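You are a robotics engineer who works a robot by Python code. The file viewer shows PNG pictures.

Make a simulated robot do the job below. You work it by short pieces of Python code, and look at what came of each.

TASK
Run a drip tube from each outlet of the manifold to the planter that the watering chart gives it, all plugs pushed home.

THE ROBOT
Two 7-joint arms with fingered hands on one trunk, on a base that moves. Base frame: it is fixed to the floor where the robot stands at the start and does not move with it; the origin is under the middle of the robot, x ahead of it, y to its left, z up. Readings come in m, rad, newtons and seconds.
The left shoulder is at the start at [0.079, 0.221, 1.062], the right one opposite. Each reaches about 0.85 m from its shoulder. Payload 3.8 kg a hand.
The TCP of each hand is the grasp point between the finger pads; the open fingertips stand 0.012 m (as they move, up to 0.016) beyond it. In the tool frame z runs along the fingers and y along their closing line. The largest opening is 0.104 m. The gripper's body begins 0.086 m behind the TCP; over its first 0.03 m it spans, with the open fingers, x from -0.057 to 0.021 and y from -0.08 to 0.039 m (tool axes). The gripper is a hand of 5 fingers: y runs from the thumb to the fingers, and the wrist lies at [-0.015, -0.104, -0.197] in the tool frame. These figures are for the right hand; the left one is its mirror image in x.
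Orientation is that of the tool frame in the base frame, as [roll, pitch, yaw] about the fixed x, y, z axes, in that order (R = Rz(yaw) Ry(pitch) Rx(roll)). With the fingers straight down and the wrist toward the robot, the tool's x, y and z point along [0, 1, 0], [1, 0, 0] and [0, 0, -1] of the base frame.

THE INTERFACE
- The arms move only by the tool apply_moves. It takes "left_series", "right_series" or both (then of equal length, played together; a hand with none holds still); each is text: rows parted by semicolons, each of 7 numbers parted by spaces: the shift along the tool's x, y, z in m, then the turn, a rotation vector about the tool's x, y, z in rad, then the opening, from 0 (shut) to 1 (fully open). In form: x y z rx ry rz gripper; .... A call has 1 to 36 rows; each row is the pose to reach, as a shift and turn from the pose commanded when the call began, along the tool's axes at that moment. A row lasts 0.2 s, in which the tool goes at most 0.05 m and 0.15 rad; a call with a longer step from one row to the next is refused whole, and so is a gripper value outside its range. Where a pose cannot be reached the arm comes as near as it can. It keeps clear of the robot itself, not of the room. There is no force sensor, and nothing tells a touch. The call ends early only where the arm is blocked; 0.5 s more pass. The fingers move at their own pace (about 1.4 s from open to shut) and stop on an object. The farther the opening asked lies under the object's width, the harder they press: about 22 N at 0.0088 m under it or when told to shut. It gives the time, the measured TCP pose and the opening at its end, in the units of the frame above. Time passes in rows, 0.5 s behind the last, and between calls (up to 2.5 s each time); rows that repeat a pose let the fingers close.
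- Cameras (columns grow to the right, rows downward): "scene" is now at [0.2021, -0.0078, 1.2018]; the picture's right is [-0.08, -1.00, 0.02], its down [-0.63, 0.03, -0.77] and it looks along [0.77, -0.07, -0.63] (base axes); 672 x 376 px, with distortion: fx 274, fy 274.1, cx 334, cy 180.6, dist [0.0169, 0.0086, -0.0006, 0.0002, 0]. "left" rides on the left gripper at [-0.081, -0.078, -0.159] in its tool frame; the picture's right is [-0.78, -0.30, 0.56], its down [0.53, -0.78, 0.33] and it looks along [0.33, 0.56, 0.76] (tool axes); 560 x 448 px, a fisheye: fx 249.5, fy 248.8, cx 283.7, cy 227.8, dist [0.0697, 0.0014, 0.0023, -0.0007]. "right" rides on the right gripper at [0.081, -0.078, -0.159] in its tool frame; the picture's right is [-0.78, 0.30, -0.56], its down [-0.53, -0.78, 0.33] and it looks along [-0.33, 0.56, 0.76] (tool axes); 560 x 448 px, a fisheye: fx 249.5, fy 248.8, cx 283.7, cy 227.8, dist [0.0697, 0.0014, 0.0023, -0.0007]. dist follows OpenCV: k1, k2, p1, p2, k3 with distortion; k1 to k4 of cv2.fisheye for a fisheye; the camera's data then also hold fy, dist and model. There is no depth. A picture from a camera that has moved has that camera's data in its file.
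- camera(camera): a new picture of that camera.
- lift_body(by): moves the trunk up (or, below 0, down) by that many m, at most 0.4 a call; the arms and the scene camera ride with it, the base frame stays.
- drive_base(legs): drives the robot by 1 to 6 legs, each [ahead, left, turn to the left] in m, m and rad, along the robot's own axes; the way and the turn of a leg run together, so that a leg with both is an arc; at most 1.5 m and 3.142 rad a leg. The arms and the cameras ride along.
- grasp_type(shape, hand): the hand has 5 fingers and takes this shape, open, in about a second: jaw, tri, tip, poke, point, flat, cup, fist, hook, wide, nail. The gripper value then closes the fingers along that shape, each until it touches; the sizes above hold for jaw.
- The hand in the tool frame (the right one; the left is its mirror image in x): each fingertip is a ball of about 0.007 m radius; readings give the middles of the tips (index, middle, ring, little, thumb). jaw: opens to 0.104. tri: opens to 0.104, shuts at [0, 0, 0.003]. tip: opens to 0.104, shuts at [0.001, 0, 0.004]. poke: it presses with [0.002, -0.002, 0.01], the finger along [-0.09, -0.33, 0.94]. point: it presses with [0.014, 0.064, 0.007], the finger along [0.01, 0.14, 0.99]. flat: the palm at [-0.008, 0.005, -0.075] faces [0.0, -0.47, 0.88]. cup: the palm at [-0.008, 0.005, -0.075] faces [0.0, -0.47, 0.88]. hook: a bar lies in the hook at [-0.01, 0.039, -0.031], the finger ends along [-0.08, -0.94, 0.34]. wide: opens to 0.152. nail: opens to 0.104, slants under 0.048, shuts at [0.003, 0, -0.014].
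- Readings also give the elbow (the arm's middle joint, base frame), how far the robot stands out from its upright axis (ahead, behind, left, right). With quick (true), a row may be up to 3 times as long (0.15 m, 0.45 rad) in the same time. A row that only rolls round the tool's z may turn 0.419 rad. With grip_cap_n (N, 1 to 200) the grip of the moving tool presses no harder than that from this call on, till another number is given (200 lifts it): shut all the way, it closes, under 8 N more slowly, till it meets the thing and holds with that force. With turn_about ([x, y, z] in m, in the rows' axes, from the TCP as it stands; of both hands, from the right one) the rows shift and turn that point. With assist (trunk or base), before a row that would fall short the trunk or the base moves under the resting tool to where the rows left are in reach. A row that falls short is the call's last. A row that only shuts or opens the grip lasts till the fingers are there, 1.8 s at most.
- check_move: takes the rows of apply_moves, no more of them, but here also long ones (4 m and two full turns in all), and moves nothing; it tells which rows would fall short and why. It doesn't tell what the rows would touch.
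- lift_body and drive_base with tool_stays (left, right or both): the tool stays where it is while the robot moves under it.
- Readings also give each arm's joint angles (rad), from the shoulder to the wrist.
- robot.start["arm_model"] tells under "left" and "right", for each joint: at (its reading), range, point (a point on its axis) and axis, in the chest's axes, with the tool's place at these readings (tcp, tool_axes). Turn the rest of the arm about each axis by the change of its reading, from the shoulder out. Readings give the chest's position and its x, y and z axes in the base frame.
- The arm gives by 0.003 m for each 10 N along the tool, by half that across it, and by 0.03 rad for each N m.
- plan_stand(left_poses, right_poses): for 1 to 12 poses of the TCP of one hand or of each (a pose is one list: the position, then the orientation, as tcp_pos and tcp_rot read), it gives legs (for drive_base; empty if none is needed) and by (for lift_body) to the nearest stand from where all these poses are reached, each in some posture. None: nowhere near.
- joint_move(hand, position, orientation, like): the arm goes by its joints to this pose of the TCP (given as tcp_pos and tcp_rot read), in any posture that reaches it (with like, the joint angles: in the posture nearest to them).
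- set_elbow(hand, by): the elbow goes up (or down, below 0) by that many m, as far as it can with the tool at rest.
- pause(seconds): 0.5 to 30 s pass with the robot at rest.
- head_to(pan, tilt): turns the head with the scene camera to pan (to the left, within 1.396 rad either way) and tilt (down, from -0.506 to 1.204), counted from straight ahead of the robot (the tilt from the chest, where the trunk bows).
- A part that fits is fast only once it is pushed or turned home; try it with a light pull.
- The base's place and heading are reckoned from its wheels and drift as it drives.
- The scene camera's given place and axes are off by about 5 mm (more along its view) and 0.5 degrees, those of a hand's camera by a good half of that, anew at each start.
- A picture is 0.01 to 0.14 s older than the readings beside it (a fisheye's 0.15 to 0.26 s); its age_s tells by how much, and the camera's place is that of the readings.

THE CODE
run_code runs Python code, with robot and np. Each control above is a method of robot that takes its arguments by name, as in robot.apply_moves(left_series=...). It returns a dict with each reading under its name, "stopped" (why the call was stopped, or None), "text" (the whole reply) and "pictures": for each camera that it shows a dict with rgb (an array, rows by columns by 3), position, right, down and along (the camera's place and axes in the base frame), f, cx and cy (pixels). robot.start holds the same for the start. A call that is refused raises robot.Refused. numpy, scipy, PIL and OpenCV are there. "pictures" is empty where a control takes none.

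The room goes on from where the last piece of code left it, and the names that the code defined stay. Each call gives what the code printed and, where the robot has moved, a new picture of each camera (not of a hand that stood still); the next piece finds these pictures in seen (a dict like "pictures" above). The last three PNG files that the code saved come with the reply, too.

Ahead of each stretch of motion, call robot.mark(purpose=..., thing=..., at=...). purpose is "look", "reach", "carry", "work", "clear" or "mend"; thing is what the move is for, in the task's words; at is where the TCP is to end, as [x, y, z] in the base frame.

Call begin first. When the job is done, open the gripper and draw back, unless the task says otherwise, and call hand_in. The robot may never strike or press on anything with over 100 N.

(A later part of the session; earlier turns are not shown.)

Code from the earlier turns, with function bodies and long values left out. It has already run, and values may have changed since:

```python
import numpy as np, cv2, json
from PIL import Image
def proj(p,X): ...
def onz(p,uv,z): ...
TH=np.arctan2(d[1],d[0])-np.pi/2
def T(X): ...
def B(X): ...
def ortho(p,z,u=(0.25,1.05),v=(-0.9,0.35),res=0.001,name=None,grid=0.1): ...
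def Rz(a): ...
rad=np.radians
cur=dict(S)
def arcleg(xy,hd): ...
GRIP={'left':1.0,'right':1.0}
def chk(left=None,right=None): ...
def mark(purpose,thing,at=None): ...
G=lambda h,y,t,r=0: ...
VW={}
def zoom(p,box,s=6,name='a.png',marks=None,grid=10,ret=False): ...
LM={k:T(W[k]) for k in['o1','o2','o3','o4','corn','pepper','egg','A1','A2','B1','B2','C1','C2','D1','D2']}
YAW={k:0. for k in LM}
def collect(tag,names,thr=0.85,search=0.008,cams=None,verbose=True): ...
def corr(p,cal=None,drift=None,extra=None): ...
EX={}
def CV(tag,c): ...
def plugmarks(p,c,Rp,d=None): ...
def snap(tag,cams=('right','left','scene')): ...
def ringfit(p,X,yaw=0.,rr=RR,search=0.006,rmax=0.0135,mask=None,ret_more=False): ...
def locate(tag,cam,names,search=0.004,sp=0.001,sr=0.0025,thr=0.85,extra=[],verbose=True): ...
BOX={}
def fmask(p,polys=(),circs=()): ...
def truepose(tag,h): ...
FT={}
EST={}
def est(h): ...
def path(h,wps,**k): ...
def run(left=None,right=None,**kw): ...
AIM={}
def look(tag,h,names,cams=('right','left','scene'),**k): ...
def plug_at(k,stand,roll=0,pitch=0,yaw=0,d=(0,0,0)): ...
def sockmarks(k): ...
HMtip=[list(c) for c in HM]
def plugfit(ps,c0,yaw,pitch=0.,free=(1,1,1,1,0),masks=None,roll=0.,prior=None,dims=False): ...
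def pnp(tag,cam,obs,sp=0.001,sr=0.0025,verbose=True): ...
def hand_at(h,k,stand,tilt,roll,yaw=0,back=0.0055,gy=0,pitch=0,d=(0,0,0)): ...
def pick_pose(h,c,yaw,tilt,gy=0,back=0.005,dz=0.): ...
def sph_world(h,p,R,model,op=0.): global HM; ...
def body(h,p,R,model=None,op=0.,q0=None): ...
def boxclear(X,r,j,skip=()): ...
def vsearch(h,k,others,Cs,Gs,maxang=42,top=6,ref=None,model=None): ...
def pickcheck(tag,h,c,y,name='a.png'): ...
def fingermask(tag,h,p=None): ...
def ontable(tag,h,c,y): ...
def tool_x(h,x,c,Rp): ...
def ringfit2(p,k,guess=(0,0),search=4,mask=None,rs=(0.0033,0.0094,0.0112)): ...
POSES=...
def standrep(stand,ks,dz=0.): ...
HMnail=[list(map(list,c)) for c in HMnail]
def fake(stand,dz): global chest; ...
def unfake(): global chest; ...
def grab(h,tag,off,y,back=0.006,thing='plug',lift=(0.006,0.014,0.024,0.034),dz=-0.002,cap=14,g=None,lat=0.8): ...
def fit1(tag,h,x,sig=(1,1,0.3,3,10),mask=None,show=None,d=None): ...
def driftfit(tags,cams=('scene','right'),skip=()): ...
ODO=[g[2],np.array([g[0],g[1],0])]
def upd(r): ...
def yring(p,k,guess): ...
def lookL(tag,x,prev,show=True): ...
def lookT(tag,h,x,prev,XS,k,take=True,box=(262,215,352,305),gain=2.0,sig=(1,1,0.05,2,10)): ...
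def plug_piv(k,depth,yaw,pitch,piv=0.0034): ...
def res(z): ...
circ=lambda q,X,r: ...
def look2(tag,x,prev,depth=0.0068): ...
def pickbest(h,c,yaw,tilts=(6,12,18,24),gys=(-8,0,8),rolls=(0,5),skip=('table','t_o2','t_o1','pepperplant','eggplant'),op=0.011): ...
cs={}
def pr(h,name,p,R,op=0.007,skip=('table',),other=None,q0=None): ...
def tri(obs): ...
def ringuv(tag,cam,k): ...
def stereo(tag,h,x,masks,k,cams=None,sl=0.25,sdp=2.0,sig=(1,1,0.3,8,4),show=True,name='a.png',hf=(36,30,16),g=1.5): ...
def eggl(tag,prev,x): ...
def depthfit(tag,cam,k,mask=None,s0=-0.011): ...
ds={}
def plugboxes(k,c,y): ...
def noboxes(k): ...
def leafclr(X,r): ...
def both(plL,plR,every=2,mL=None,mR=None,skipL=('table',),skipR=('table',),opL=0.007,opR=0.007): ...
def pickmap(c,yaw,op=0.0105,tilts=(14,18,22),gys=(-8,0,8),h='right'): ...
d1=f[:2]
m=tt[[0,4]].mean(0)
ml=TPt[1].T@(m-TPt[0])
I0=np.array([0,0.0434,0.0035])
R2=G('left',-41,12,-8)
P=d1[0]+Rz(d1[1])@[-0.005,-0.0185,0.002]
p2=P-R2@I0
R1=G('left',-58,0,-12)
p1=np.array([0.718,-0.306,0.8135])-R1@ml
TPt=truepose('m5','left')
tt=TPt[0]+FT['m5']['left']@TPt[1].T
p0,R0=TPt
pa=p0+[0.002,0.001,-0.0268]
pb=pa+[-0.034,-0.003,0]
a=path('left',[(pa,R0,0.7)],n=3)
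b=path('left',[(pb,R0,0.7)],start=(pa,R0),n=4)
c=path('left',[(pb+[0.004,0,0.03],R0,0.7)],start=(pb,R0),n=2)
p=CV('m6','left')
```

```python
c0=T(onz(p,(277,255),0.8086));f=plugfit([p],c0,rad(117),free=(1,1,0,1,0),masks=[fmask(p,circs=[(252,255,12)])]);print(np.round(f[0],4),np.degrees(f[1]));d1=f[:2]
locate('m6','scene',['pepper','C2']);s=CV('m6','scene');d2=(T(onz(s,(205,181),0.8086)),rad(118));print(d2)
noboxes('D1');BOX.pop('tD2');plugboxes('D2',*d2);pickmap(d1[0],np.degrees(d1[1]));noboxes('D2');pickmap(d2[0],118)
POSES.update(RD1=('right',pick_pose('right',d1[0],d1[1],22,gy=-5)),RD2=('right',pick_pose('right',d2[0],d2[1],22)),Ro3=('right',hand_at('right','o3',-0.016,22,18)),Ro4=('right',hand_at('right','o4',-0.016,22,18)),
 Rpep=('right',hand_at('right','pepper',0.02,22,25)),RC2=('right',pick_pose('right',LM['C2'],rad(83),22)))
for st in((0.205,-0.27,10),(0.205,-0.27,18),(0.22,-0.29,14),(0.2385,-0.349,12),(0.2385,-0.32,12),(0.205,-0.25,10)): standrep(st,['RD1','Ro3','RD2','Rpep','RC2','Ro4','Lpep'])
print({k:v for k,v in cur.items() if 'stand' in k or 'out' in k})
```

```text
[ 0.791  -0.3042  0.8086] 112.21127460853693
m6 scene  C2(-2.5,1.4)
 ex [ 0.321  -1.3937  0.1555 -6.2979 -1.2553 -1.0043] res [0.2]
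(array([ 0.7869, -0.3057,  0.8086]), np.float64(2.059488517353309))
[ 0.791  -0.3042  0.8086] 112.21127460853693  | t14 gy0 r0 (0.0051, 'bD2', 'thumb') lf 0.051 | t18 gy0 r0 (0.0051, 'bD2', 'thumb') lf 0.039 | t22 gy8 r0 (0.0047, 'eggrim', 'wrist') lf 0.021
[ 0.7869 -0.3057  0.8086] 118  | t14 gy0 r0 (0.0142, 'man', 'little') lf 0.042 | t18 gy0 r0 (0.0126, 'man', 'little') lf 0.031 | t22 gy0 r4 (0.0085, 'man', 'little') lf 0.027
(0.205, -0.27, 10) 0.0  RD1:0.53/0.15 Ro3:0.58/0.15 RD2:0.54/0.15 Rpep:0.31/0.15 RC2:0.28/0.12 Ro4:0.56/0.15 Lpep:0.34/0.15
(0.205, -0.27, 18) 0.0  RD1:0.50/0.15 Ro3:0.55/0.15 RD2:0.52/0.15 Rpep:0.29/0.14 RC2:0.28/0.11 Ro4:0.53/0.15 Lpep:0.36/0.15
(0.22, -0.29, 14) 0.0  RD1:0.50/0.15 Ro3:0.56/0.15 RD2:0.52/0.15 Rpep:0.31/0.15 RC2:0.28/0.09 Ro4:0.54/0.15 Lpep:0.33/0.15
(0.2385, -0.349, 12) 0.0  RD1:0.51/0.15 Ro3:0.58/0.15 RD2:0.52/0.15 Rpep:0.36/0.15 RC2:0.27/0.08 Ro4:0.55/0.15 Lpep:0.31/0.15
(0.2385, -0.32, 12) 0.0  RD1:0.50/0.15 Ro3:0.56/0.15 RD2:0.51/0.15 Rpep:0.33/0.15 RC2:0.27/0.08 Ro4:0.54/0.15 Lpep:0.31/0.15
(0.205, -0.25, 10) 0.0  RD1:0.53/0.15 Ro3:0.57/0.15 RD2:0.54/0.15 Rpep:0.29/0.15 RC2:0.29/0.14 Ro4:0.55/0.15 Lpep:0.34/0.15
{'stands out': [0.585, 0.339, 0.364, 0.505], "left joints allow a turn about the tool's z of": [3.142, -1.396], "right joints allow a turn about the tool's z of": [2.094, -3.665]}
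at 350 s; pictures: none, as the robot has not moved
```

```python
p5=CV('m5','left');c0=T(onz(p5,(235,348),0.8086));f=plugfit([p5],c0,rad(115),free=(1,1,0,1,0));d2=f[:2];print(np.round(f[0],4),np.degrees(f[1]))
plugboxes('D2',*d2);pickmap(d1[0],np.degrees(d1[1]));noboxes('D2');pickmap(d2[0],np.degrees(d2[1]))
EX.pop(('m6','scene'))
NS=(0.205,-0.27,10);fake(NS,0)
Cs=[(u,v,z) for u in(0.68,0.72,0.76,0.80,0.84) for v in(-0.22,-0.18,-0.14,-0.10) for z in(0.93,0.98,1.03,1.08)]
Gs=[(y,t,r) for y in(-120,-100,-80,-60,-40,-20) for t in(0,25,50,70) for r in(-30,0,30)]
for ro in(18,28):
    print(ro);vsearch('left','o3',[hand_at('right','o3',s,22,ro) for s in(0.012,-0.014)],Cs,Gs,maxang=48,top=8,model=HMtip)
unfake()
```

```text
[ 0.7207 -0.3094  0.8086] 111.90646425401484
[ 0.791  -0.3042  0.8086] 112.21127460853693  | t14 gy0 r0 (0.0136, 'cD2', 'thumb') lf 0.051 | t18 gy0 r0 (0.0136, 'cD2', 'thumb') lf 0.039 | t22 gy0 r0 (0.0105, 'eggrim', 'wrist') lf 0.028
[ 0.7207 -0.3094  0.8086] 111.90646425401484  | t14 gy0 r4 (0.0143, 'pepperrim', 'wrist') lf 0.013 | t18 gy0 r0 (0.0172, 'pepperrim', 'wrist') lf 0.013 | t22 gy0 r0 (0.0115, 'eggrim', 'wrist') lf 0.022
18
(np.float64(5.9), [0.68, -0.14, 1.08], (-40, 50, -30), 'ang 27 st 29 vis 0.008 gap 0.073', (0.0227, 'cornrim', 'little'), [0.724, -0.196, 0.899], [1.3, 0.6, -1.7, 1.8, 0.5, -0.8, 2.8])
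(np.float64(7.31), [0.68, -0.18, 1.08], (-120, 0, 30), 'ang 32 st 22 vis 0.005 gap 0.045', (0.0334, 'cornplant', 'arm'), [0.848, -0.183, 0.981], [1.6, 0.4, -2.0, 1.4, 0.0, -0.2, 1.7])
28
(np.float64(5.12), [0.76, -0.18, 1.08], (-80, 50, -30), 'ang 13 st 32 vis 0.020 gap 0.038', (0.0159, 'cornplant', 'arm'), [0.758, -0.251, 0.899], [1.3, 0.4, -1.7, 1.2, 1.7, -0.6, 1.2])
(np.float64(5.19), [0.72, -0.18, 1.08], (-60, 50, -30), 'ang 17 st 32 vis 0.013 gap 0.049', (0.0313, 'cornplant', 'arm'), [0.742, -0.248, 0.899], [1.3, 0.5, -1.7, 1.5, 0.9, -0.6, 2.2])
(np.float64(5.22), [0.68, -0.14, 1.08], (-40, 50, -30), 'ang 27 st 39 vis 0.009 gap 0.090', (0.0227, 'cornrim', 'little'), [0.724, -0.196, 0.899], [1.3, 0.6, -1.7, 1.8, 0.5, -0.8, 2.8])
(np.float64(5.67), [0.68, -0.18, 1.08], (-120, 25, 0), 'ang 10 st 32 vis 0.006 gap 0.050', (0.015, 'cornplant', 'arm'), [0.751, -0.214, 0.902], [1.5, 0.4, -1.8, 1.2, 2.0, -0.6, -0.0])
at 350 s; pictures: none, as the robot has not moved
```

```python
LM['D1'],LM['D2']=d1[0],d2[0]
x,y,hd=cur['robot x, y, heading'];ST=(*T([x,y,0])[:2],np.degrees(hd-TH));print(ST)
def ride(p,R,s0,s1): Rr=Rz(rad(s1[2]-s0[2]));return np.array([s1[0],s1[1],0])+Rr@(p-[s0[0],s0[1],0]),Rr@R
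Lv=(np.array([0.728,-0.205,0.90]),G('left',-46,50,-30))
Lpre=ride(Lv[0]+[0,0,0.075],Lv[1],NS,ST);print(np.round(Lpre[0],3))
EST.pop('left');p0,R0=est('left')
plL=path('left',[(p0+[-0.005,-0.005,0.055],G('left',-44,24,-14),0.3),(Lpre[0],Lpre[1],0.0)],vmax=0.03,wmax=0.11)
both(plL,[(*est('right'),0)]*len(plL),mL=HMtip,opL=0.015)
for f_ in np.linspace(0,1,6):
    s=tuple(np.array(ST)*(1-f_)+np.array(NS)*f_);o=[]
    for h,P_,m_ in(('left',Lpre,HMtip),('right',est('right'),HMnail)):
        X,r,j,q,e=body(h,*P_,m_,0.007);X=np.array([ride(x_,np.eye(3),ST,s)[0] for x_ in X]);o+=[boxclear(X,r,j,skip=('eggplant','pepperplant')),leafclr(X,r)]
    print(np.round(s,3),o)
leg=arcleg(B([NS[0],NS[1],0])[:2],TH+rad(NS[2]));print(leg)
```

```text
(np.float64(0.2387542199133258), np.float64(-0.34934189452673153), np.float64(-4.4980912233353925))
[ 0.761 -0.417  0.975]
0 L [ 0.782 -0.338  0.856] e0.000 (0.0369, 't_o2', 'middle') 0.075 | R [ 0.68 -0.57  1.04] e0.000 [ 0.5  0.8 -0.3  2.2  0.9 -1.6  1. ] (0.1164, 'eggrim', 'index') 0.077 gap 0.152
2 L [ 0.778 -0.345  0.898] e0.000 (0.0523, 'man', 'index') 0.078 | R [ 0.68 -0.57  1.04] e0.000 [ 0.5  0.8 -0.3  2.2  0.9 -1.6  1. ] (0.1164, 'eggrim', 'index') 0.077 gap 0.181
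4 L [ 0.772 -0.371  0.931] e0.000 (0.0543, 'eggrim', 'thumb') 0.082 | R [ 0.68 -0.57  1.04] e0.000 [ 0.5  0.8 -0.3  2.2  0.9 -1.6  1. ] (0.1164, 'eggrim', 'index') 0.077 gap 0.182
6 L [ 0.765 -0.401  0.96 ] e0.000 (0.0486, 'eggrim', 'thumb') 0.066 | R [ 0.68 -0.57  1.04] e0.000 [ 0.5  0.8 -0.3  2.2  0.9 -1.6  1. ] (0.1164, 'eggrim', 'index') 0.077 gap 0.17
8 L [ 0.761 -0.417  0.975] e0.000 (0.0452, 'eggrim', 'index') 0.053 | R [ 0.68 -0.57  1.04] e0.000 [ 0.5  0.8 -0.3  2.2  0.9 -1.6  1. ] (0.1164, 'eggrim', 'index') 0.077 gap 0.15
[ 0.239 -0.349 -4.498] [(0.0451, 'eggrim', 'index'), 0.056, (0.1164, 'eggrim', 'index'), 0.077]
[ 0.232 -0.333 -1.598] [(0.0768, 'pepperrim', 'little'), 0.078, (0.1164, 'eggrim', 'index'), 0.062]
[ 0.225 -0.318  1.301] [(0.0709, 'pepperrim', 'little'), 0.08, (0.1164, 'eggrim', 'index'), 0.062]
[ 0.219 -0.302  4.201] [(0.0638, 'pepperrim', 'little'), 0.083, (0.1164, 'eggrim', 'index'), 0.071]
[ 0.212 -0.286  7.1  ] [(0.0567, 'pepperrim', 'little'), 0.09, (0.1208, 'eggrim', 'index'), 0.085]
[ 0.205 -0.27  10.   ] [(0.0528, 'cornrim', 'little'), 0.101, (0.1275, 'pepperrim', 'thumb'), 0.102]
[-0.0299872636157372, 0.08108664159916258, 0.25303942710169514]
at 350 s; pictures: none, as the robot has not moved
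```

```python
mark('clear','other plug of the pepper tube',Lpre[0])
run(left=plL)
mark('reach','drip tube plug for outlet 3',ride(*est('right'),ST,NS)[0])
r=upd(robot.drive_base(legs=[leg]));print(r['text'][:600])
EST.clear();AIM.clear()
snap('q0');FT['q0']={x:np.array(cur[x+'_fingertips']) for x in('left','right')}
collect('q0',['o3','o4','pepper','C2','D1','D2'],search=0.014)
```

```text
left t=352.2 p=[ 0.7606 -0.4174  0.9742] gap=0.0001 q=[1.386, 0.661, -1.616, 1.841, 0.812, -0.883, 2.51] err=[-0.7887 -0.0152 -0.8   ] rerr=[ 0.0036  0.003  -0.0051]
  tips [-0.0013, 0.0054, 0.0053] [0.0001, -0.0068, 0.0032]
t: 354.1
left_tcp_pos: [0.7551, -0.0589, 0.9748]
left_tcp_rot: [-2.408, 0.722, 3.068]
left_finger_gap: 0.0001
left_shape: tip
left_fingertips: [[-0.0026, 0.0032, 0.0043], [0.0078, -0.0041, -0.0506], [0.0255, -0.0068, -0.0577], [0.0353, -0.0076, -0.0641], [0.0017, -0.0079, 0.0037]]
left_joint angles: [1.41, 0.665, -1.637, 1.848, 0.819, -0.876, 2.524]
left_elbow: [0.364, 0.2267, 1.1821]
right_tcp_pos: [0.7509, -0.2284, 1.0402]
right_tcp_rot: [-2.953, -0.343, 1.694]
right_finger_gap: 0.0214
right_shape: nail
right_fingertips: [[0.0016, 0.0177, -0.0129], [-0.0092, -0.0038, -0.0482], [-0.0256, -0.0
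q0 right  o3(-0.9,-0.7|0.95) o4(-0.8,-0.7|0.98) C2(-3.2,-1.6) D1(-0.5,-0.5) D2(-0.7,0.2)
q0 left  o3(0.3,-0.9|0.98) o4(0.3,-1.2|0.96) D1(1.7,-0.9) D2(0.9,-0.5)
q0 scene  o3(-0.2,-0.1|0.96) o4(-0.2,-0.2|0.97) pepper(0.4,-0.2|0.87) C2(-2.5,-0.3) D1(0.4,-0.2)
at 355 s; pictures: scene, right, left
```

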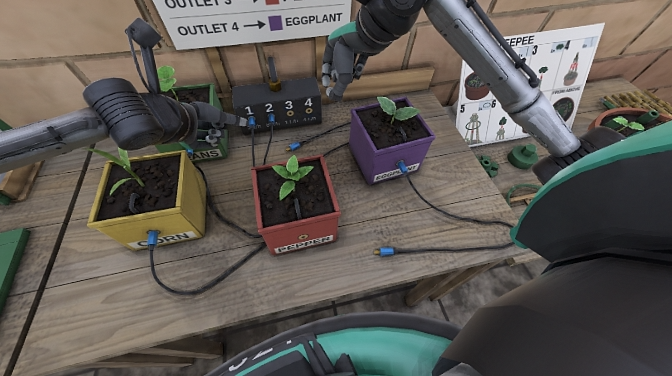

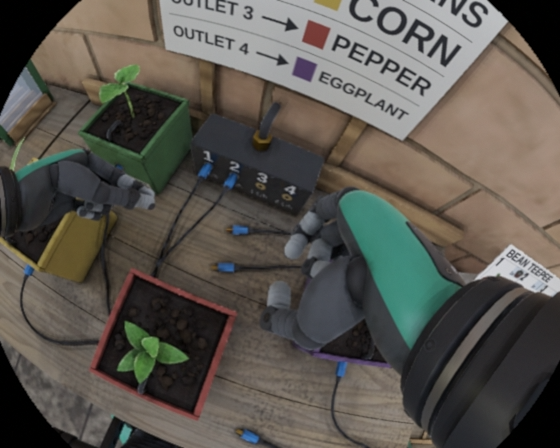

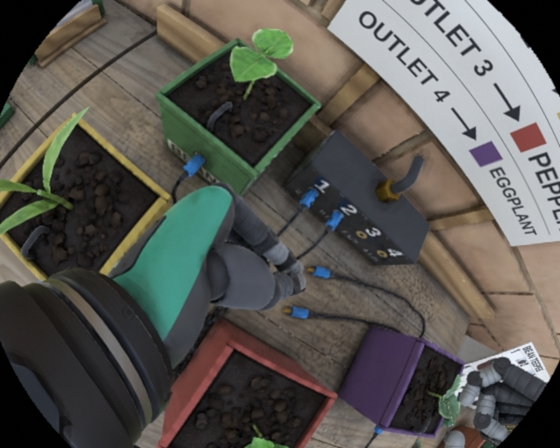

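```python
g=driftfit(['q0'],skip=('C2','D1','D2'));print(ODO)
ODO[1]=Rz(g[2])@ODO[1]+np.array([g[0],g[1],0]);ODO[0]=ODO[0]+g[2]
snap('q1');FT['q1']={x:np.array(cur[x+'_fingertips']) for x in('left','right')}
for c in('right','left','scene'): locate('q1',c,['o3','o4','pepper'])
x,y,hd=cur['robot x, y, heading'];ST=(*T([x,y,0])[:2],np.degrees(hd-TH));print(ST)
ps=[CV('q1',c) for c in('right','left')]
for k,(c_,y_) in(('D1',d1),('D2',d2)):
    f=plugfit(ps,c_,y_,free=(1,1,0,1,0));print(k,np.round(f[0],4),np.degrees(f[1]));ds[k]=f[:2];LM[k]=f[0]
f=plugfit([CV('q1','scene')],LM['C2']+[0,0.005,0],rad(82),free=(1,1,0,1,0));print('C2',np.round(f[0],4),np.degrees(f[1]));cs['C2']=f[:2];LM['C2']=f[0]
Image.fromarray(ortho(CV('q1','left'),0.805,u=(0.6,0.95),v=(-0.65,-0.15),res=0.0005)).save('a.png')
```

```text
drift [ 0.4118  2.4963 -3.839 ] [('r:o3', [0.0, 0.0]), ('r:o4', [-0.0, -0.0]), ('s:o3', [-0.0, 0.0]), ('s:o4', [-0.0, 0.0]), ('s:pepper', [-0.0, -0.0])]
[0.85, -0.3, 0] [-0.0003 -0.0009  0.    ]
[0.5, -0.3, 0] [-0.0003  0.0005  0.    ]
[np.float64(0.005394465476753449), array([-0.0027, -0.0055,  0.    ])]
q1 right  o3(-0.3,-0.2|0.96) o4(-0.2,-0.2|0.98)
 ex [ 0.0174 -0.262  -0.0838 -0.6567  0.068  -0.348 ] res [0. 0.]
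q1 left  o3(0.8,-0.3|0.98) o4(0.6,-0.6|0.96)
 ex [-0.6187  0.1815 -0.1856  0.3386  1.3688 -0.6539] res [0.1 0.2]
q1 scene  o3(0.2,-0.1|0.96) o4(0.2,-0.1|0.97) pepper(0.2,-0.1|0.87)
 ex [ 0.01    0.1122 -0.0681  0.3327  0.3352  0.3627] res [0. 0. 0.]
(np.float64(0.20333464576284904), np.float64(-0.27229032889047144), np.float64(10.456107229579093))
D1 [ 0.7916 -0.3047  0.8086] 110.72492877298374
D2 [ 0.7199 -0.3089  0.8086] 111.67054518524178
C2 [ 0.4667 -0.4456  0.8086] 81.20460115291645
at 358 s; pictures: a.png
```

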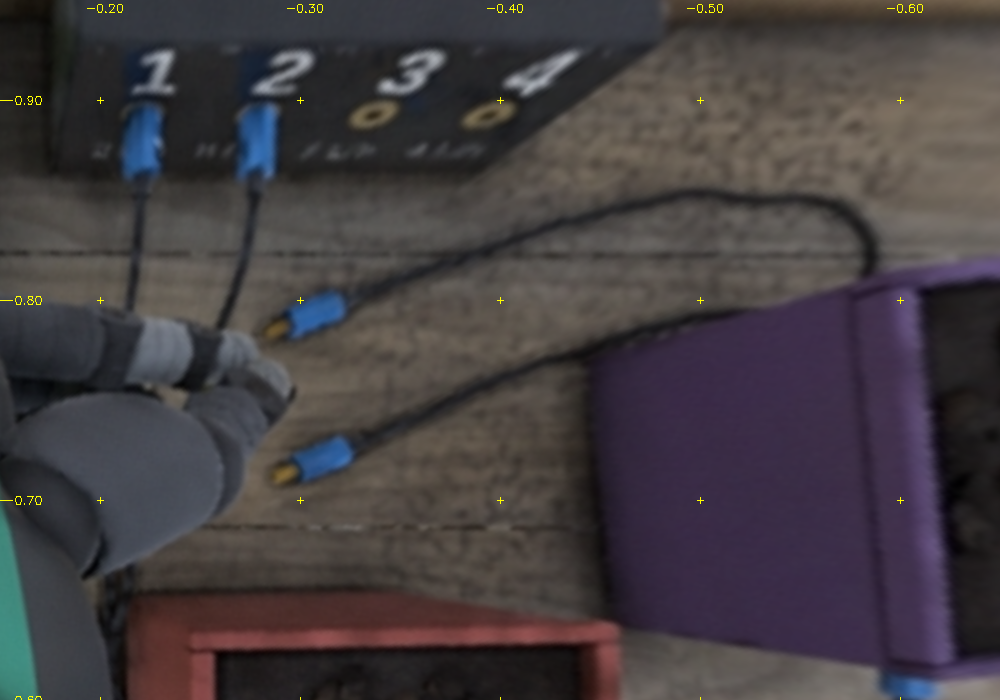

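```python
c1,y1=ds['D1'];plugboxes('D2',*ds['D2'])
EST['right']=truepose('q1','right');EST['left']=truepose('q1','left')
hv=pick_pose('right',c1,y1,22,back=0.006,dz=0.026);p0,R0=est('right')
plR=path('right',[(np.array([0.762,-0.325,0.93]),G('right',103,21,3),0.22),(hv[0]+[-0.004,0,0.035],hv[1],0.22),(hv[0],hv[1],0.22)],vmax=0.035)
Lv=(np.array([0.735,-0.205,0.90]),G('left',-50,50,-30))
plL=path('left',[(Lv[0],Lv[1],0)],n=len(plR))
both(plL,plR,every=1,mL=HMtip,opL=0,opR=0.0105)
chk(left=plL,right=plR+[])
```

```text
0 L [ 0.725 -0.205  0.972] e0.000 (0.05, 'cornrim', 'little') 0.102 | R [ 0.693 -0.368  1.033] e0.000 [ 0.5  0.8 -0.3  2.1  0.9 -1.6  1. ] (0.1208, 'pepperrim', 'thumb') 0.099 gap 0.154
1 L [ 0.726 -0.205  0.964] e0.000 (0.0442, 'cornrim', 'little') 0.101 | R [ 0.706 -0.36   1.014] e0.000 [ 0.5  0.8 -0.4  2.1  0.9 -1.5  0.9] (0.1025, 'pepperrim', 'thumb') 0.089 gap 0.142
2 L [ 0.727 -0.205  0.955] e0.000 (0.0374, 'cornrim', 'little') 0.101 | R [ 0.723 -0.349  0.989] e0.000 [ 0.5  0.7 -0.4  2.   0.8 -1.4  0.9] (0.0804, 'pepperrim', 'thumb') 0.084 gap 0.128
3 L [ 0.729 -0.205  0.946] e0.000 (0.0315, 'cornrim', 'little') 0.101 | R [ 0.739 -0.339  0.964] e0.000 [ 0.5  0.7 -0.4  1.9  0.8 -1.3  0.8] (0.0657, 'pepperrim', 'thumb') 0.086 gap 0.118
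4 L [ 0.73  -0.205  0.937] e0.000 (0.0268, 'cornrim', 'little') 0.101 | R [ 0.755 -0.329  0.938] e0.000 [ 0.5  0.7 -0.5  1.8  0.8 -1.2  0.7] (0.0619, 'pepperrim', 'thumb') 0.084 gap 0.109
5 L [ 0.731 -0.205  0.928] e0.000 (0.0239, 'cornrim', 'little') 0.102 | R [ 0.768 -0.321  0.911] e0.000 [ 0.5  0.6 -0.5  1.7  0.8 -1.1  0.6] (0.0562, 'man', 'index') 0.077 gap 0.103
6 L [ 0.732 -0.205  0.919] e0.000 (0.0231, 'cornrim', 'little') 0.104 | R [ 0.779 -0.314  0.882] e0.000 [ 0.5  0.6 -0.5  1.6  0.8 -1.   0.4] (0.033, 'man', 'index') 0.064 gap 0.102
7 L [ 0.734 -0.205  0.91 ] e0.000 (0.0227, 'cornrim', 'little') 0.103 | R [ 0.788 -0.309  0.853] e0.000 [ 0.6  0.6 -0.6  1.5  0.9 -0.9  0.3] (0.0206, 'man', 'index') 0.04 gap 0.108
8 L [ 0.735 -0.205  0.902] e0.000 (0.0228, 'cornrim', 'palm') 0.103 | R [ 0.792 -0.307  0.828] e0.000 [ 0.6  0.5 -0.6  1.4  0.9 -0.9  0.3] (0.0154, 'man', 'ring') 0.027 gap 0.111
9 L [ 0.735 -0.205  0.9  ] e0.000 (0.0227, 'cornrim', 'palm') 0.103 | R [ 0.794 -0.307  0.82 ] e0.000 [ 0.6  0.5 -0.6  1.4  0.9 -0.9  0.2] (0.014, 'man', 'little') 0.024 gap 0.111
every row is in reach
left fingertips at the last pose, as now bent (base frame): [[0.769, -0.057, 0.899], [0.738, -0.023, 0.925], [0.721, -0.018, 0.919], [0.709, -0.012, 0.916], [0.761, -0.064, 0.902]]
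right fingertips at the last pose, as now bent (base frame): [[0.858, -0.138, 0.835], [0.851, -0.17, 0.862], [0.858, -0.186, 0.862], [0.865, -0.198, 0.864], [0.827, -0.157, 0.835]]
at 360 s; pictures: scene
```

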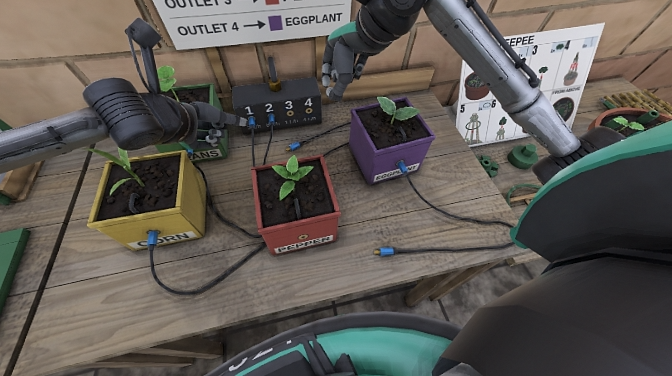

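```python
mark('reach','drip tube plug for outlet 3',hv[0])
run(left=plL,right=plR)
tt=look('q2','right',['o3','o4'],cams=('right','left'));print(np.round(tt[[0,4]],4))
p=CV('q2','right');uv=proj(p,B(tt[[0,4]]));mk=fmask(p,circs=[(*uv[0],12),(*(uv[1]+[0,1]),12),(305,300,14)])
f=plugfit([p],c1,y1,free=(1,1,0,1,0),masks=[mk]);print(np.round(f[0],4),np.degrees(f[1]),f[-1]);c1,y1=f[:2]
zoom(dict(p,rgb=np.clip(p['rgb']*1.3,0,255).astype(np.uint8)),(210,210,330,350),6,marks=plugmarks(p,c1,Rz(y1))+list(uv))
```

```text
left t=362.7 p=[ 0.7374 -0.2045  0.9006] gap=0.0001 q=[1.293, 0.606, -1.689, 1.672, 0.747, -0.691, 2.447] err=[2.4458 0.477  0.6   ] rerr=[-0.0007 -0.0025  0.0005]
  tips [-0.0032, 0.0031, 0.0039] [0.002, -0.0052, 0.0033]
right t=362.7 p=[ 0.7952 -0.3083  0.8217] gap=0.0231 q=[0.555, 0.506, -0.565, 1.363, 0.902, -0.876, 0.229] err=[ 1.5617 -1.6693  1.3683] rerr=[-0.001  -0.0029  0.0002]
  tips [0.0037, 0.0194, -0.0143] [0.0029, -0.0183, -0.0149]
q2 right 
q2 left 
true-aim [ 0.2703 -1.0715  0.0776] [ 0.0002 -0.0027  0.0002]
[[ 0.8127 -0.3027  0.8351]
 [ 0.7778 -0.3169  0.8353]]
[ 0.7915 -0.3054  0.8086] 113.30569442656106 0.5677501333652731
at 363 s; pictures: scene, right, left, a.png
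```

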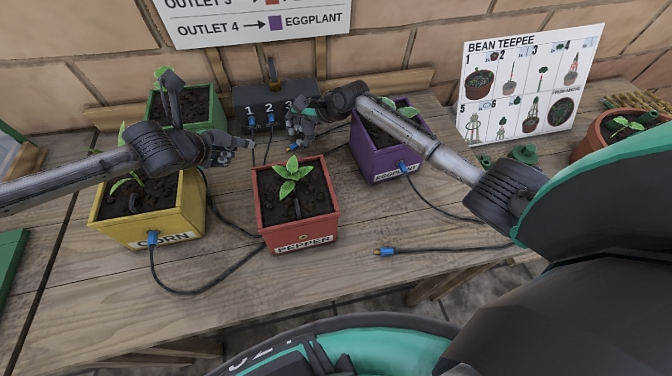

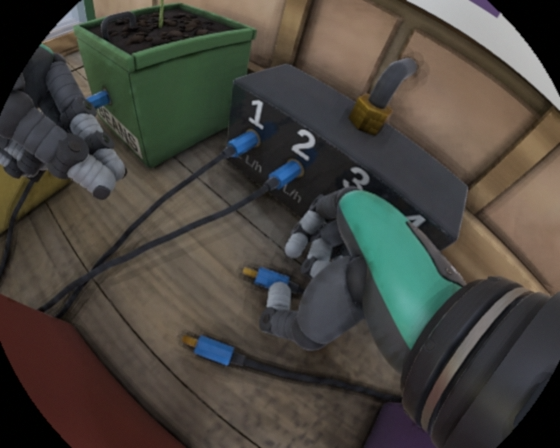

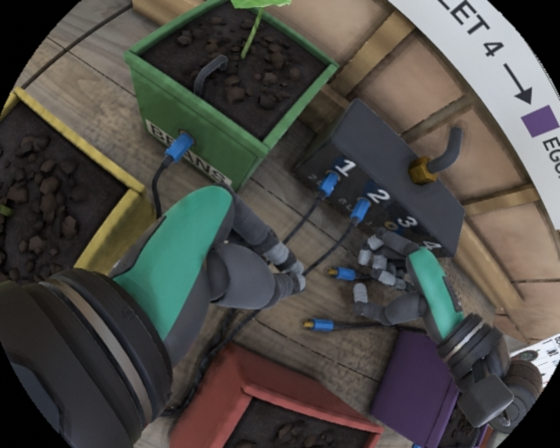

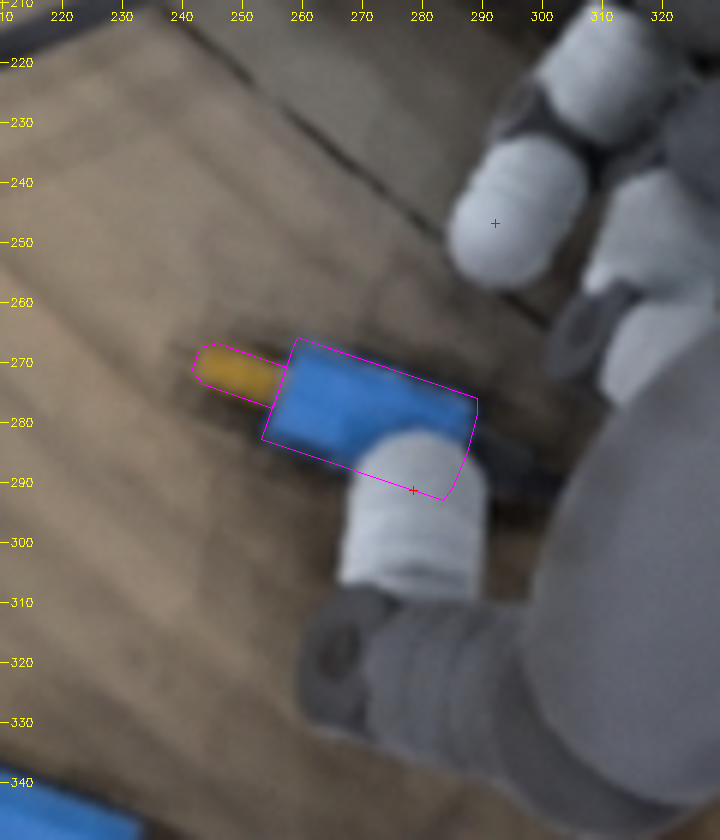

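```python
y1=rad(112)
pk=pick_pose('right',c1,y1,22,back=0.006,dz=0.002)
mark('reach','drip tube plug for outlet 3',pk[0])
run(right=path('right',[(pk[0]+[0,0,0.012],pk[1],0.22),(pk[0],pk[1],0.22)],n=3,smooth=0.005))
c1,y1,off=pickcheck('q3','right',c1,y1)
```

```text
right t=364.9 p=[ 0.7957 -0.3066  0.7976] gap=0.0231 q=[0.559, 0.476, -0.578, 1.276, 0.941, -0.833, 0.14] err=[2.0931 0.7661 1.2683] rerr=[0.0004 0.0018 0.0035]
  tips [0.0037, 0.0194, -0.0143] [0.0029, -0.0183, -0.0149]
plug moved [-0.529   0.0719  0.    ] yaw 112.96571420089703 pinch-plug (along,left,up) [-5.4 -4.4  3.8] tips z [0.8122 0.8125]
at 365 s; pictures: scene, right, a.png
```

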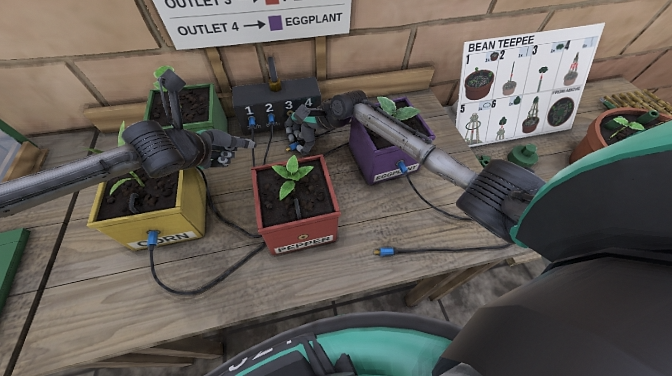

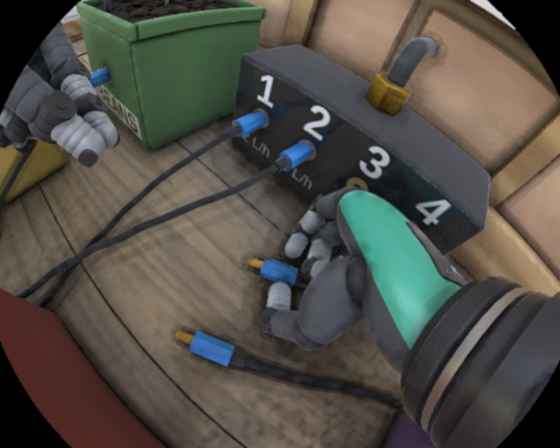

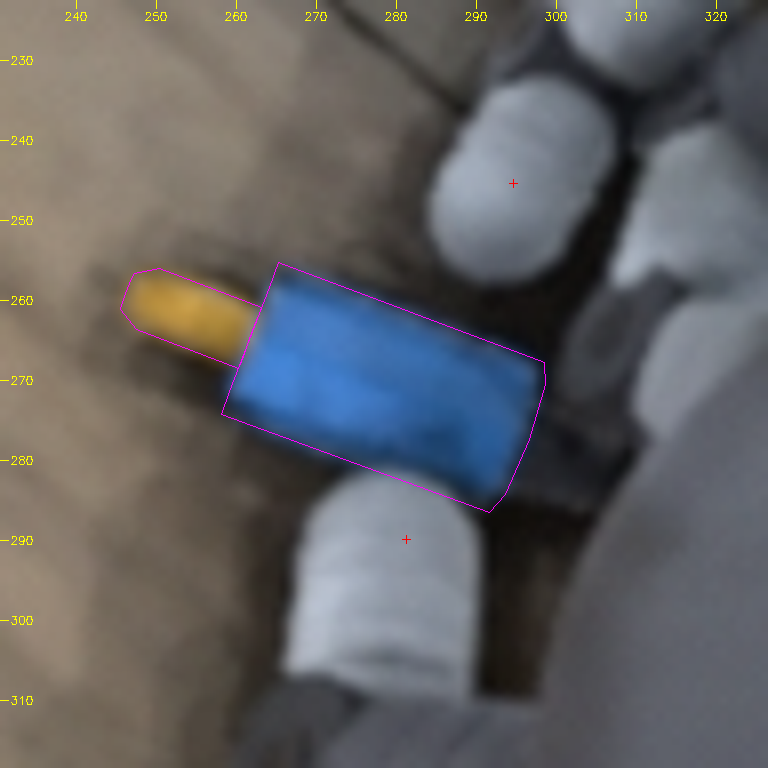

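```python
EX[('q3','right')]=np.zeros(6);TPt=truepose('q3','right');tt=TPt[0]+FT['q3']['right']@TPt[1].T;print(np.round(Rz(y1).T@(tt[[0,4]].mean(0)-c1)*1000,1),tt[[0,4],2])
grab('right','q4',np.array([-0.0036,-0.0028,0]),y1,back=0.006,thing='drip tube plug for outlet 3',dz=-0.002,lift=(0.006,0.014,0.024))
for t in('q4g','q4l'): locate(t,'right',['o3','o4','D2'])
xg=ontable('q4g','right',c1,y1);print('on table',np.round(xg,1))
xD,cst=fit1('q4l','right',xg,show='a.png');print('lifted',np.round(xD,1),cst)
```

```text
[-4.  -3.4  2. ] [0.8104 0.8107]
right t=367.2 p=[ 0.7941 -0.3088  0.7934] gap=0.0091 q=[0.552, 0.48, -0.576, 1.278, 0.946, -0.827, 0.134] err=[ 1.5612  1.627  -0.9317] rerr=[ 0.0012 -0.0001  0.0017]
  tips [0.0042, 0.0106, -0.0139] [0.0031, -0.0136, -0.0154]
right t=368.8 p=[ 0.794  -0.3096  0.8191] gap=0.0074 q=[0.559, 0.506, -0.564, 1.347, 0.934, -0.88, 0.183] err=[1.5056 0.8227 0.7683] rerr=[-0.0013 -0.0021  0.0013]
  tips [0.0046, 0.01, -0.0144] [0.0022, -0.013, -0.015]
q4g right  D2(-0.3,0.3)
 ex [ 0.1924  0.0316  0.0042  0.0331 -0.1983 -0.0183] res [0.]
q4l right  D2(1.1,-1.1)
 ex [-0.8756 -0.156  -0.0155 -0.1857  0.9668  0.08  ] res [0.]
on table [  6.1  -0.7  -0.5 -22.   -2.9]
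lifted [  5.9  -1.1  -0.6 -19.2  -4.3] 30.11342888939575
at 369 s; pictures: scene, right, a.png
```

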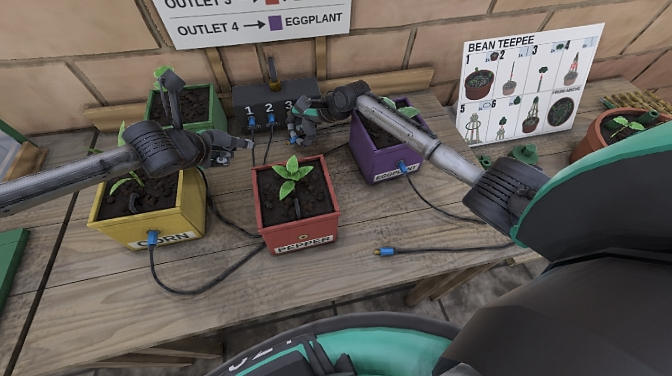

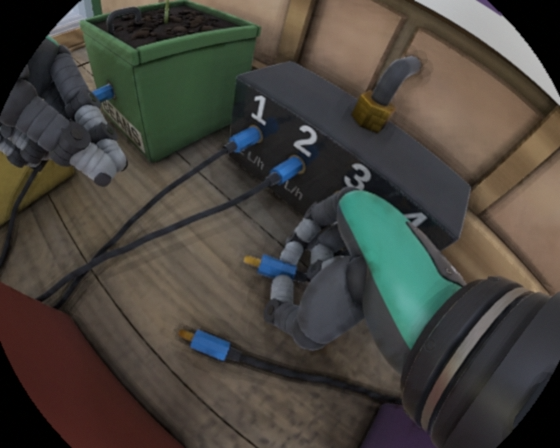

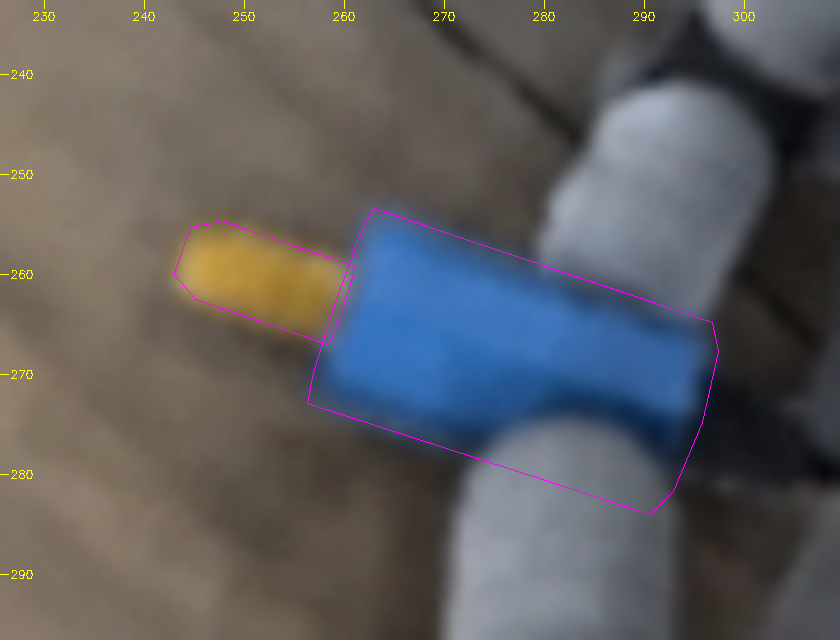

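```python
EST['right']=truepose('q4l','right');p0,R0=est('right')
xD_=xD.copy();xD_[3]=-21;xD_[4]=-3
Rf=tool_x('right',xD_,*plug_at('o3',0.016,roll=28))
plR=path('right',[(np.array([0.792,-0.325,0.848]),G('right',80,22,14),0),(np.array([0.803,-0.322,0.853]),G('right',38,22,26),0),(Rf[0],Rf[1],0)],vmax=0.02,wmax=0.125)
both([(*est('left'),0)]*len(plR),plR,every=2,mL=HMtip,opL=0,opR=0.001)
chk(right=plR+[(*tool_x('right',xD_,*plug_at('o3',-0.018,roll=28)),0)])
```

```text
0 L [ 0.735 -0.205  0.9  ] e0.000 (0.0227, 'cornrim', 'palm') 0.103 | R [ 0.793 -0.31   0.819] e0.000 [ 0.6  0.5 -0.6  1.4  0.9 -0.9  0.2] (0.0139, 'man', 'ring') 0.021 gap 0.115
2 L [ 0.735 -0.205  0.9  ] e0.000 (0.0227, 'cornrim', 'palm') 0.103 | R [ 0.793 -0.316  0.83 ] e0.000 [ 0.5  0.5 -0.5  1.4  0.7 -1.   0.5] (0.0168, 'man', 'index') 0.037 gap 0.114
4 L [ 0.735 -0.205  0.9  ] e0.000 (0.0227, 'cornrim', 'palm') 0.103 | R [ 0.792 -0.322  0.842] e0.000 [ 0.5  0.5 -0.5  1.5  0.6 -1.1  0.8] (0.0158, 'man', 'index') 0.058 gap 0.108
6 L [ 0.735 -0.205  0.9  ] e0.000 (0.0227, 'cornrim', 'palm') 0.103 | R [ 0.794 -0.324  0.849] e0.000 [ 0.5  0.4 -0.5  1.5  0.5 -1.3  1.1] (0.0161, 'man', 'index') 0.073 gap 0.102
8 L [ 0.735 -0.205  0.9  ] e0.000 (0.0227, 'cornrim', 'palm') 0.103 | R [ 0.797 -0.324  0.85 ] e0.000 [ 0.5  0.4 -0.5  1.5  0.4 -1.3  1.3] (0.0178, 'man', 'index') 0.081 gap 0.097
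10 L [ 0.735 -0.205  0.9  ] e0.000 (0.0227, 'cornrim', 'palm') 0.103 | R [ 0.801 -0.323  0.852] e0.000 [ 0.6  0.3 -0.4  1.5  0.3 -1.4  1.5] (0.0219, 'man', 'index') 0.09 gap 0.094
12 L [ 0.735 -0.205  0.9  ] e0.000 (0.0227, 'cornrim', 'palm') 0.103 | R [ 0.805 -0.32   0.851] e0.000 [ 0.6  0.3 -0.4  1.4  0.2 -1.5  1.7] (0.0277, 'man', 'index') 0.084 gap 0.093
14 L [ 0.735 -0.205  0.9  ] e0.000 (0.0227, 'cornrim', 'palm') 0.103 | R [ 0.811 -0.314  0.847] e0.000 [ 0.6  0.2 -0.4  1.4  0.1 -1.6  2. ] (0.0293, 't_o2', 'thumb') 0.065 gap 0.091
16 L [ 0.735 -0.205  0.9  ] e0.000 (0.0227, 'cornrim', 'palm') 0.103 | R [ 0.816 -0.308  0.842] e0.000 [ 0.6  0.1 -0.4  1.3  0.  -1.6  2.2] (0.0199, 't_o2', 'thumb') 0.051 gap 0.088
18 L [ 0.735 -0.205  0.9  ] e0.000 (0.0227, 'cornrim', 'palm') 0.103 | R [ 0.819 -0.304  0.84 ] e0.000 [ 0.7  0.1 -0.4  1.2 -0.  -1.6  2.3] (0.0155, 't_o2', 'thumb') 0.045 gap 0.079
every row is in reach
right fingertips at the last pose, as now bent (base frame): [[0.899, -0.147, 0.849], [0.873, -0.158, 0.888], [0.856, -0.158, 0.89], [0.843, -0.159, 0.891], [0.894, -0.128, 0.86]]
at 369 s; pictures: scene
```

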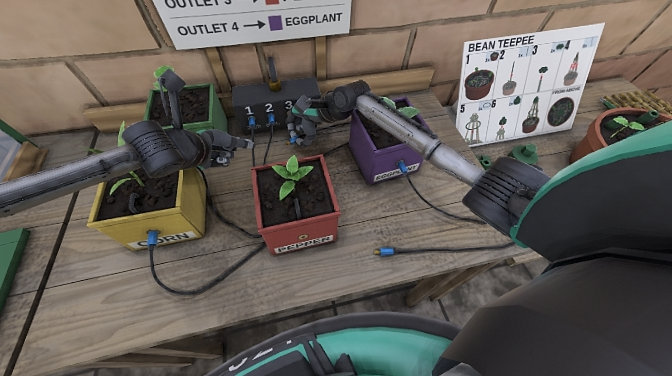

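```python
mark('carry','drip tube plug to outlet 3',Rf[0])
run(right=plR)
snap('q5');FT['q5']={x:np.array(cur[x+'_fingertips']) for x in('left','right')}
ims=[]
for cam,f_ in(('right',50),('left',30)):
    p=corr(VW['q5'][cam]);u=np.round(proj(p,B(LM['o3']-[0.012,0,0]))).astype(int)
    ims.append(zoom(dict(p,rgb=np.clip(p['rgb']*1.6,0,255).astype(np.uint8)),(u[0]-f_,u[1]-f_,u[0]+f_,u[1]+f_),900//(2*f_),ret=True,marks=sockmarks('o3')(p)+sockmarks('o4')(p)))
Image.fromarray(np.hstack(ims)).save('a.png')
```

```text
right t=373.1 p=[ 0.8197 -0.3047  0.841 ] gap=0.0073 q=[0.716, 0.166, -0.562, 1.234, 0.145, -1.644, 2.428] err=[ 0.8638 -0.2685  1.4372] rerr=[ 0.0007 -0.0013 -0.0051]
  tips [0.0046, 0.01, -0.0144] [0.0045, -0.0127, -0.0152]
at 374 s; pictures: scene, right, a.png
```

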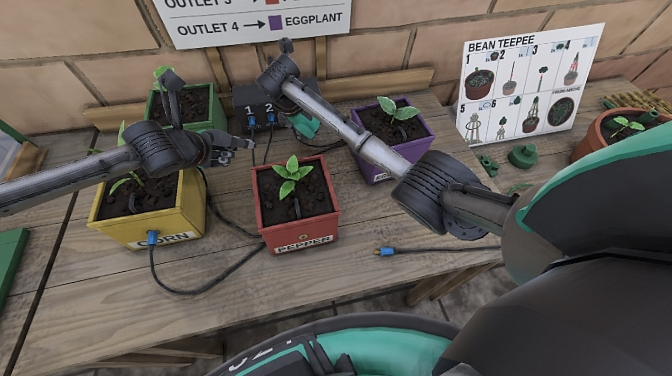

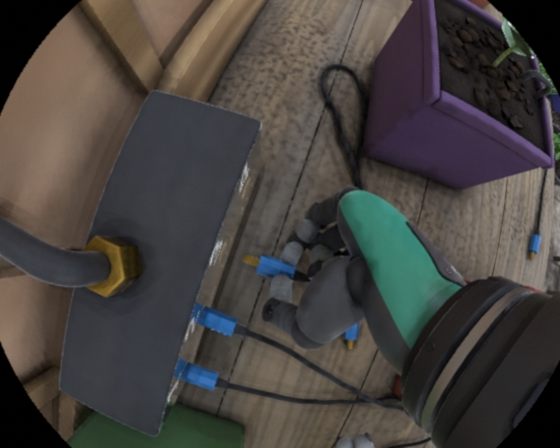

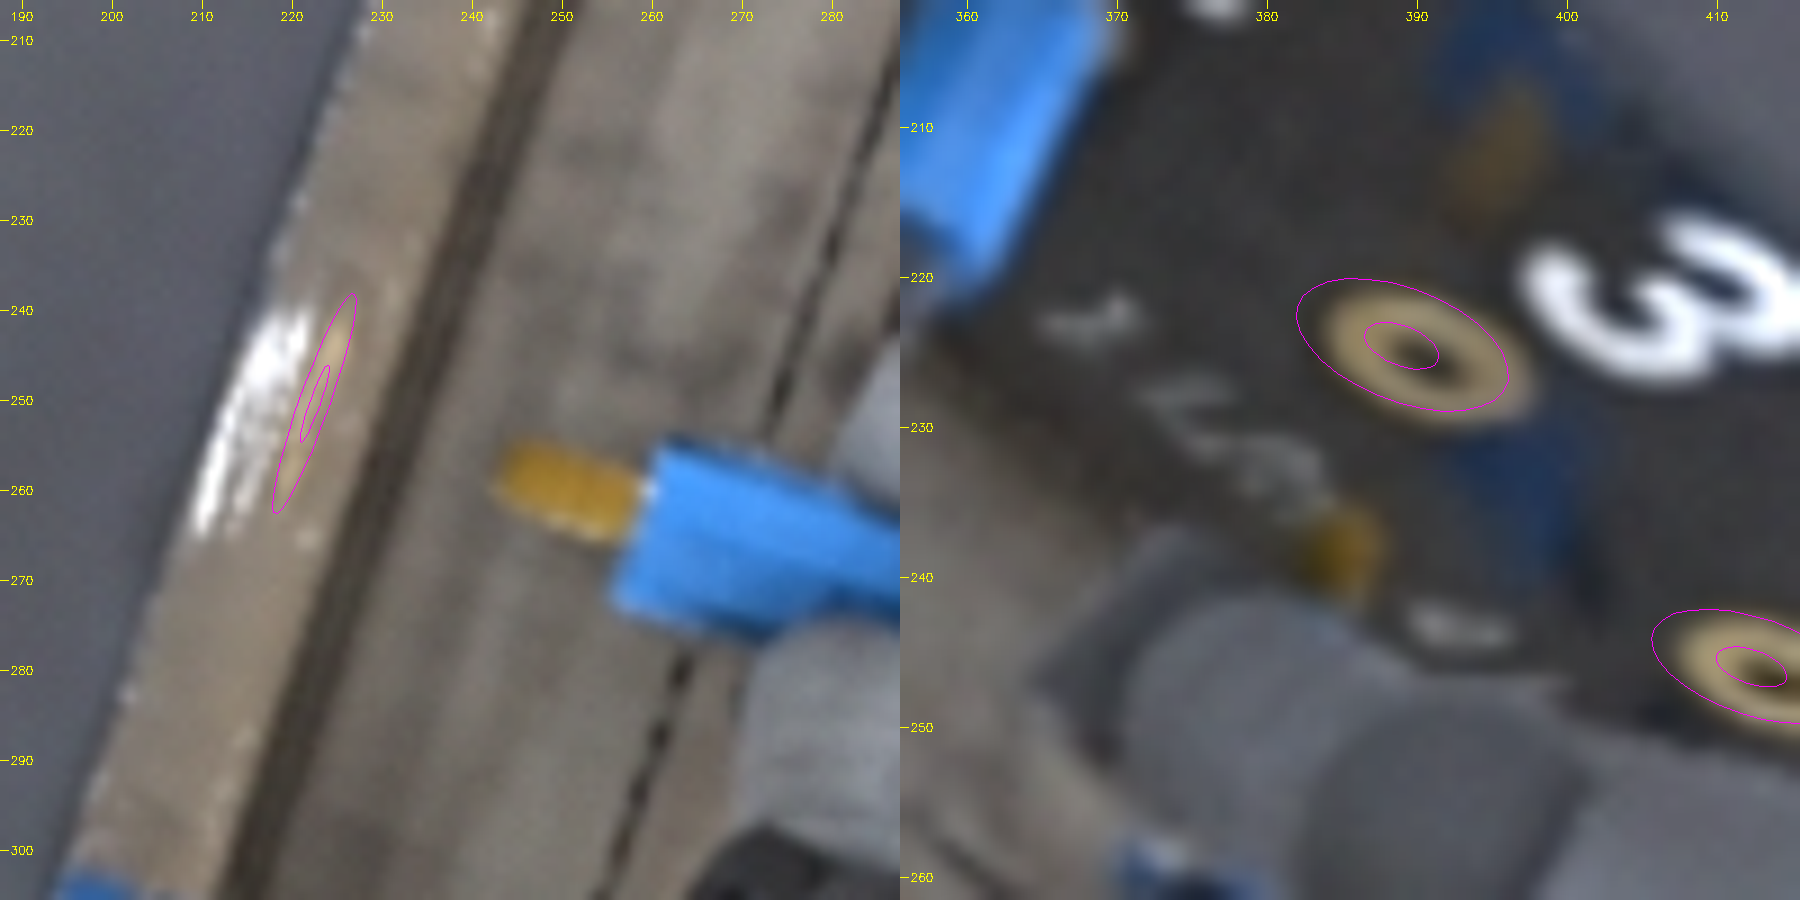

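```python
def rf(tag,cam,k,mask=None):
    p=corr(VW[tag][cam],extra=np.zeros(6));f=ringfit(p,LM[k],YAW[k],search=0.006,mask=mask);print(cam,k,None if f is None else(np.round(f[0],2),round(f[1],2)));return f[0]
pnp('q5','left',[(k,rf('q5','left',k),0.2) for k in('o3','o4')])
p=corr(VW['q5']['right']);f_=p['rgb'].astype(float);yv=(f_[...,0]+f_[...,1])/2-f_[...,2];q=dict(p,rgb=np.dstack([yv+60]*3));mk=f_[...,2]<110
ob=[]
for k in('o3','o4'):
    f=ringfit2(q,k,guess=np.zeros(2),search=2,mask=mk);print(k,np.round(f[0]-proj(p,B(LM[k])),2),f[1]);ob.append((k,f[0],0.3))
for k in('o1','o2'):
    c,Rp=plug_at(k,-0.0115);f=plugfit([p],c,0.,free=(1,1,0,0,0));print(k,np.round((f[0]-c)*1000,1));ob.append((c,proj(p,B(f[0])),0.8))
pnp('q5','right',ob)
u=np.round(proj(p,B(LM['o3']))).astype(int)
Image.fromarray(np.hstack([zoom(dict(p,rgb=np.dstack([np.clip(yv*6,0,255).astype(np.uint8)]*3)),(195,170,275,290),8,ret=True,marks=m) for m in(None,sockmarks('o3')(CV('q5','right'))+sockmarks('o4')(CV('q5','right')))])).save('b.png')
mR=fingermask('q5','right');pL=CV('q5','left');mL=fmask(pL,polys=[[(360,236),(378,238),(383,241.5),(392,243),(402,246),(420,262),(360,275)],[(389,228),(404,226),(404,246),(389,243)],[(364,218),(384,226),(384,234),(380,236),(364,228)]])
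x5,out=stereo('q5','right',xD,[mR,mL],'o3',hf=(36,18,16))
```

```text
left o3 (array([390.82, 225.53]), np.float64(0.93))
left o4 (array([413.98, 246.78]), np.float64(0.96))
q5 left ex [ 0.2     1.261  -0.858   2.6543  1.6399  0.6714] res [[-0.1, -0.1], [0.0, 0.1]]
o3 [-0.19  0.31] 0.9124054113028734
o4 [-0.81  0.81] 0.8785352212450658
o1 [0.2 0.6 0. ]
o2 [0.1 1.2 0. ]
q5 right ex [-0.1874 -0.4623  0.3323 -0.468  -0.4221 -0.5787] res [[-0.2, 0.3], [0.3, -0.1], [0.1, -0.2], [0.2, -0.9]]
q5 x [  6.8  -1.3  -0.4 -18.6  -3.8] d [ 0.4  0.3 -3.6] tip [-15.4  -0.7  -1.3] ypr [-0.8 -2.5 27.9] cost 51
at 374 s; pictures: b.png, a.png
```

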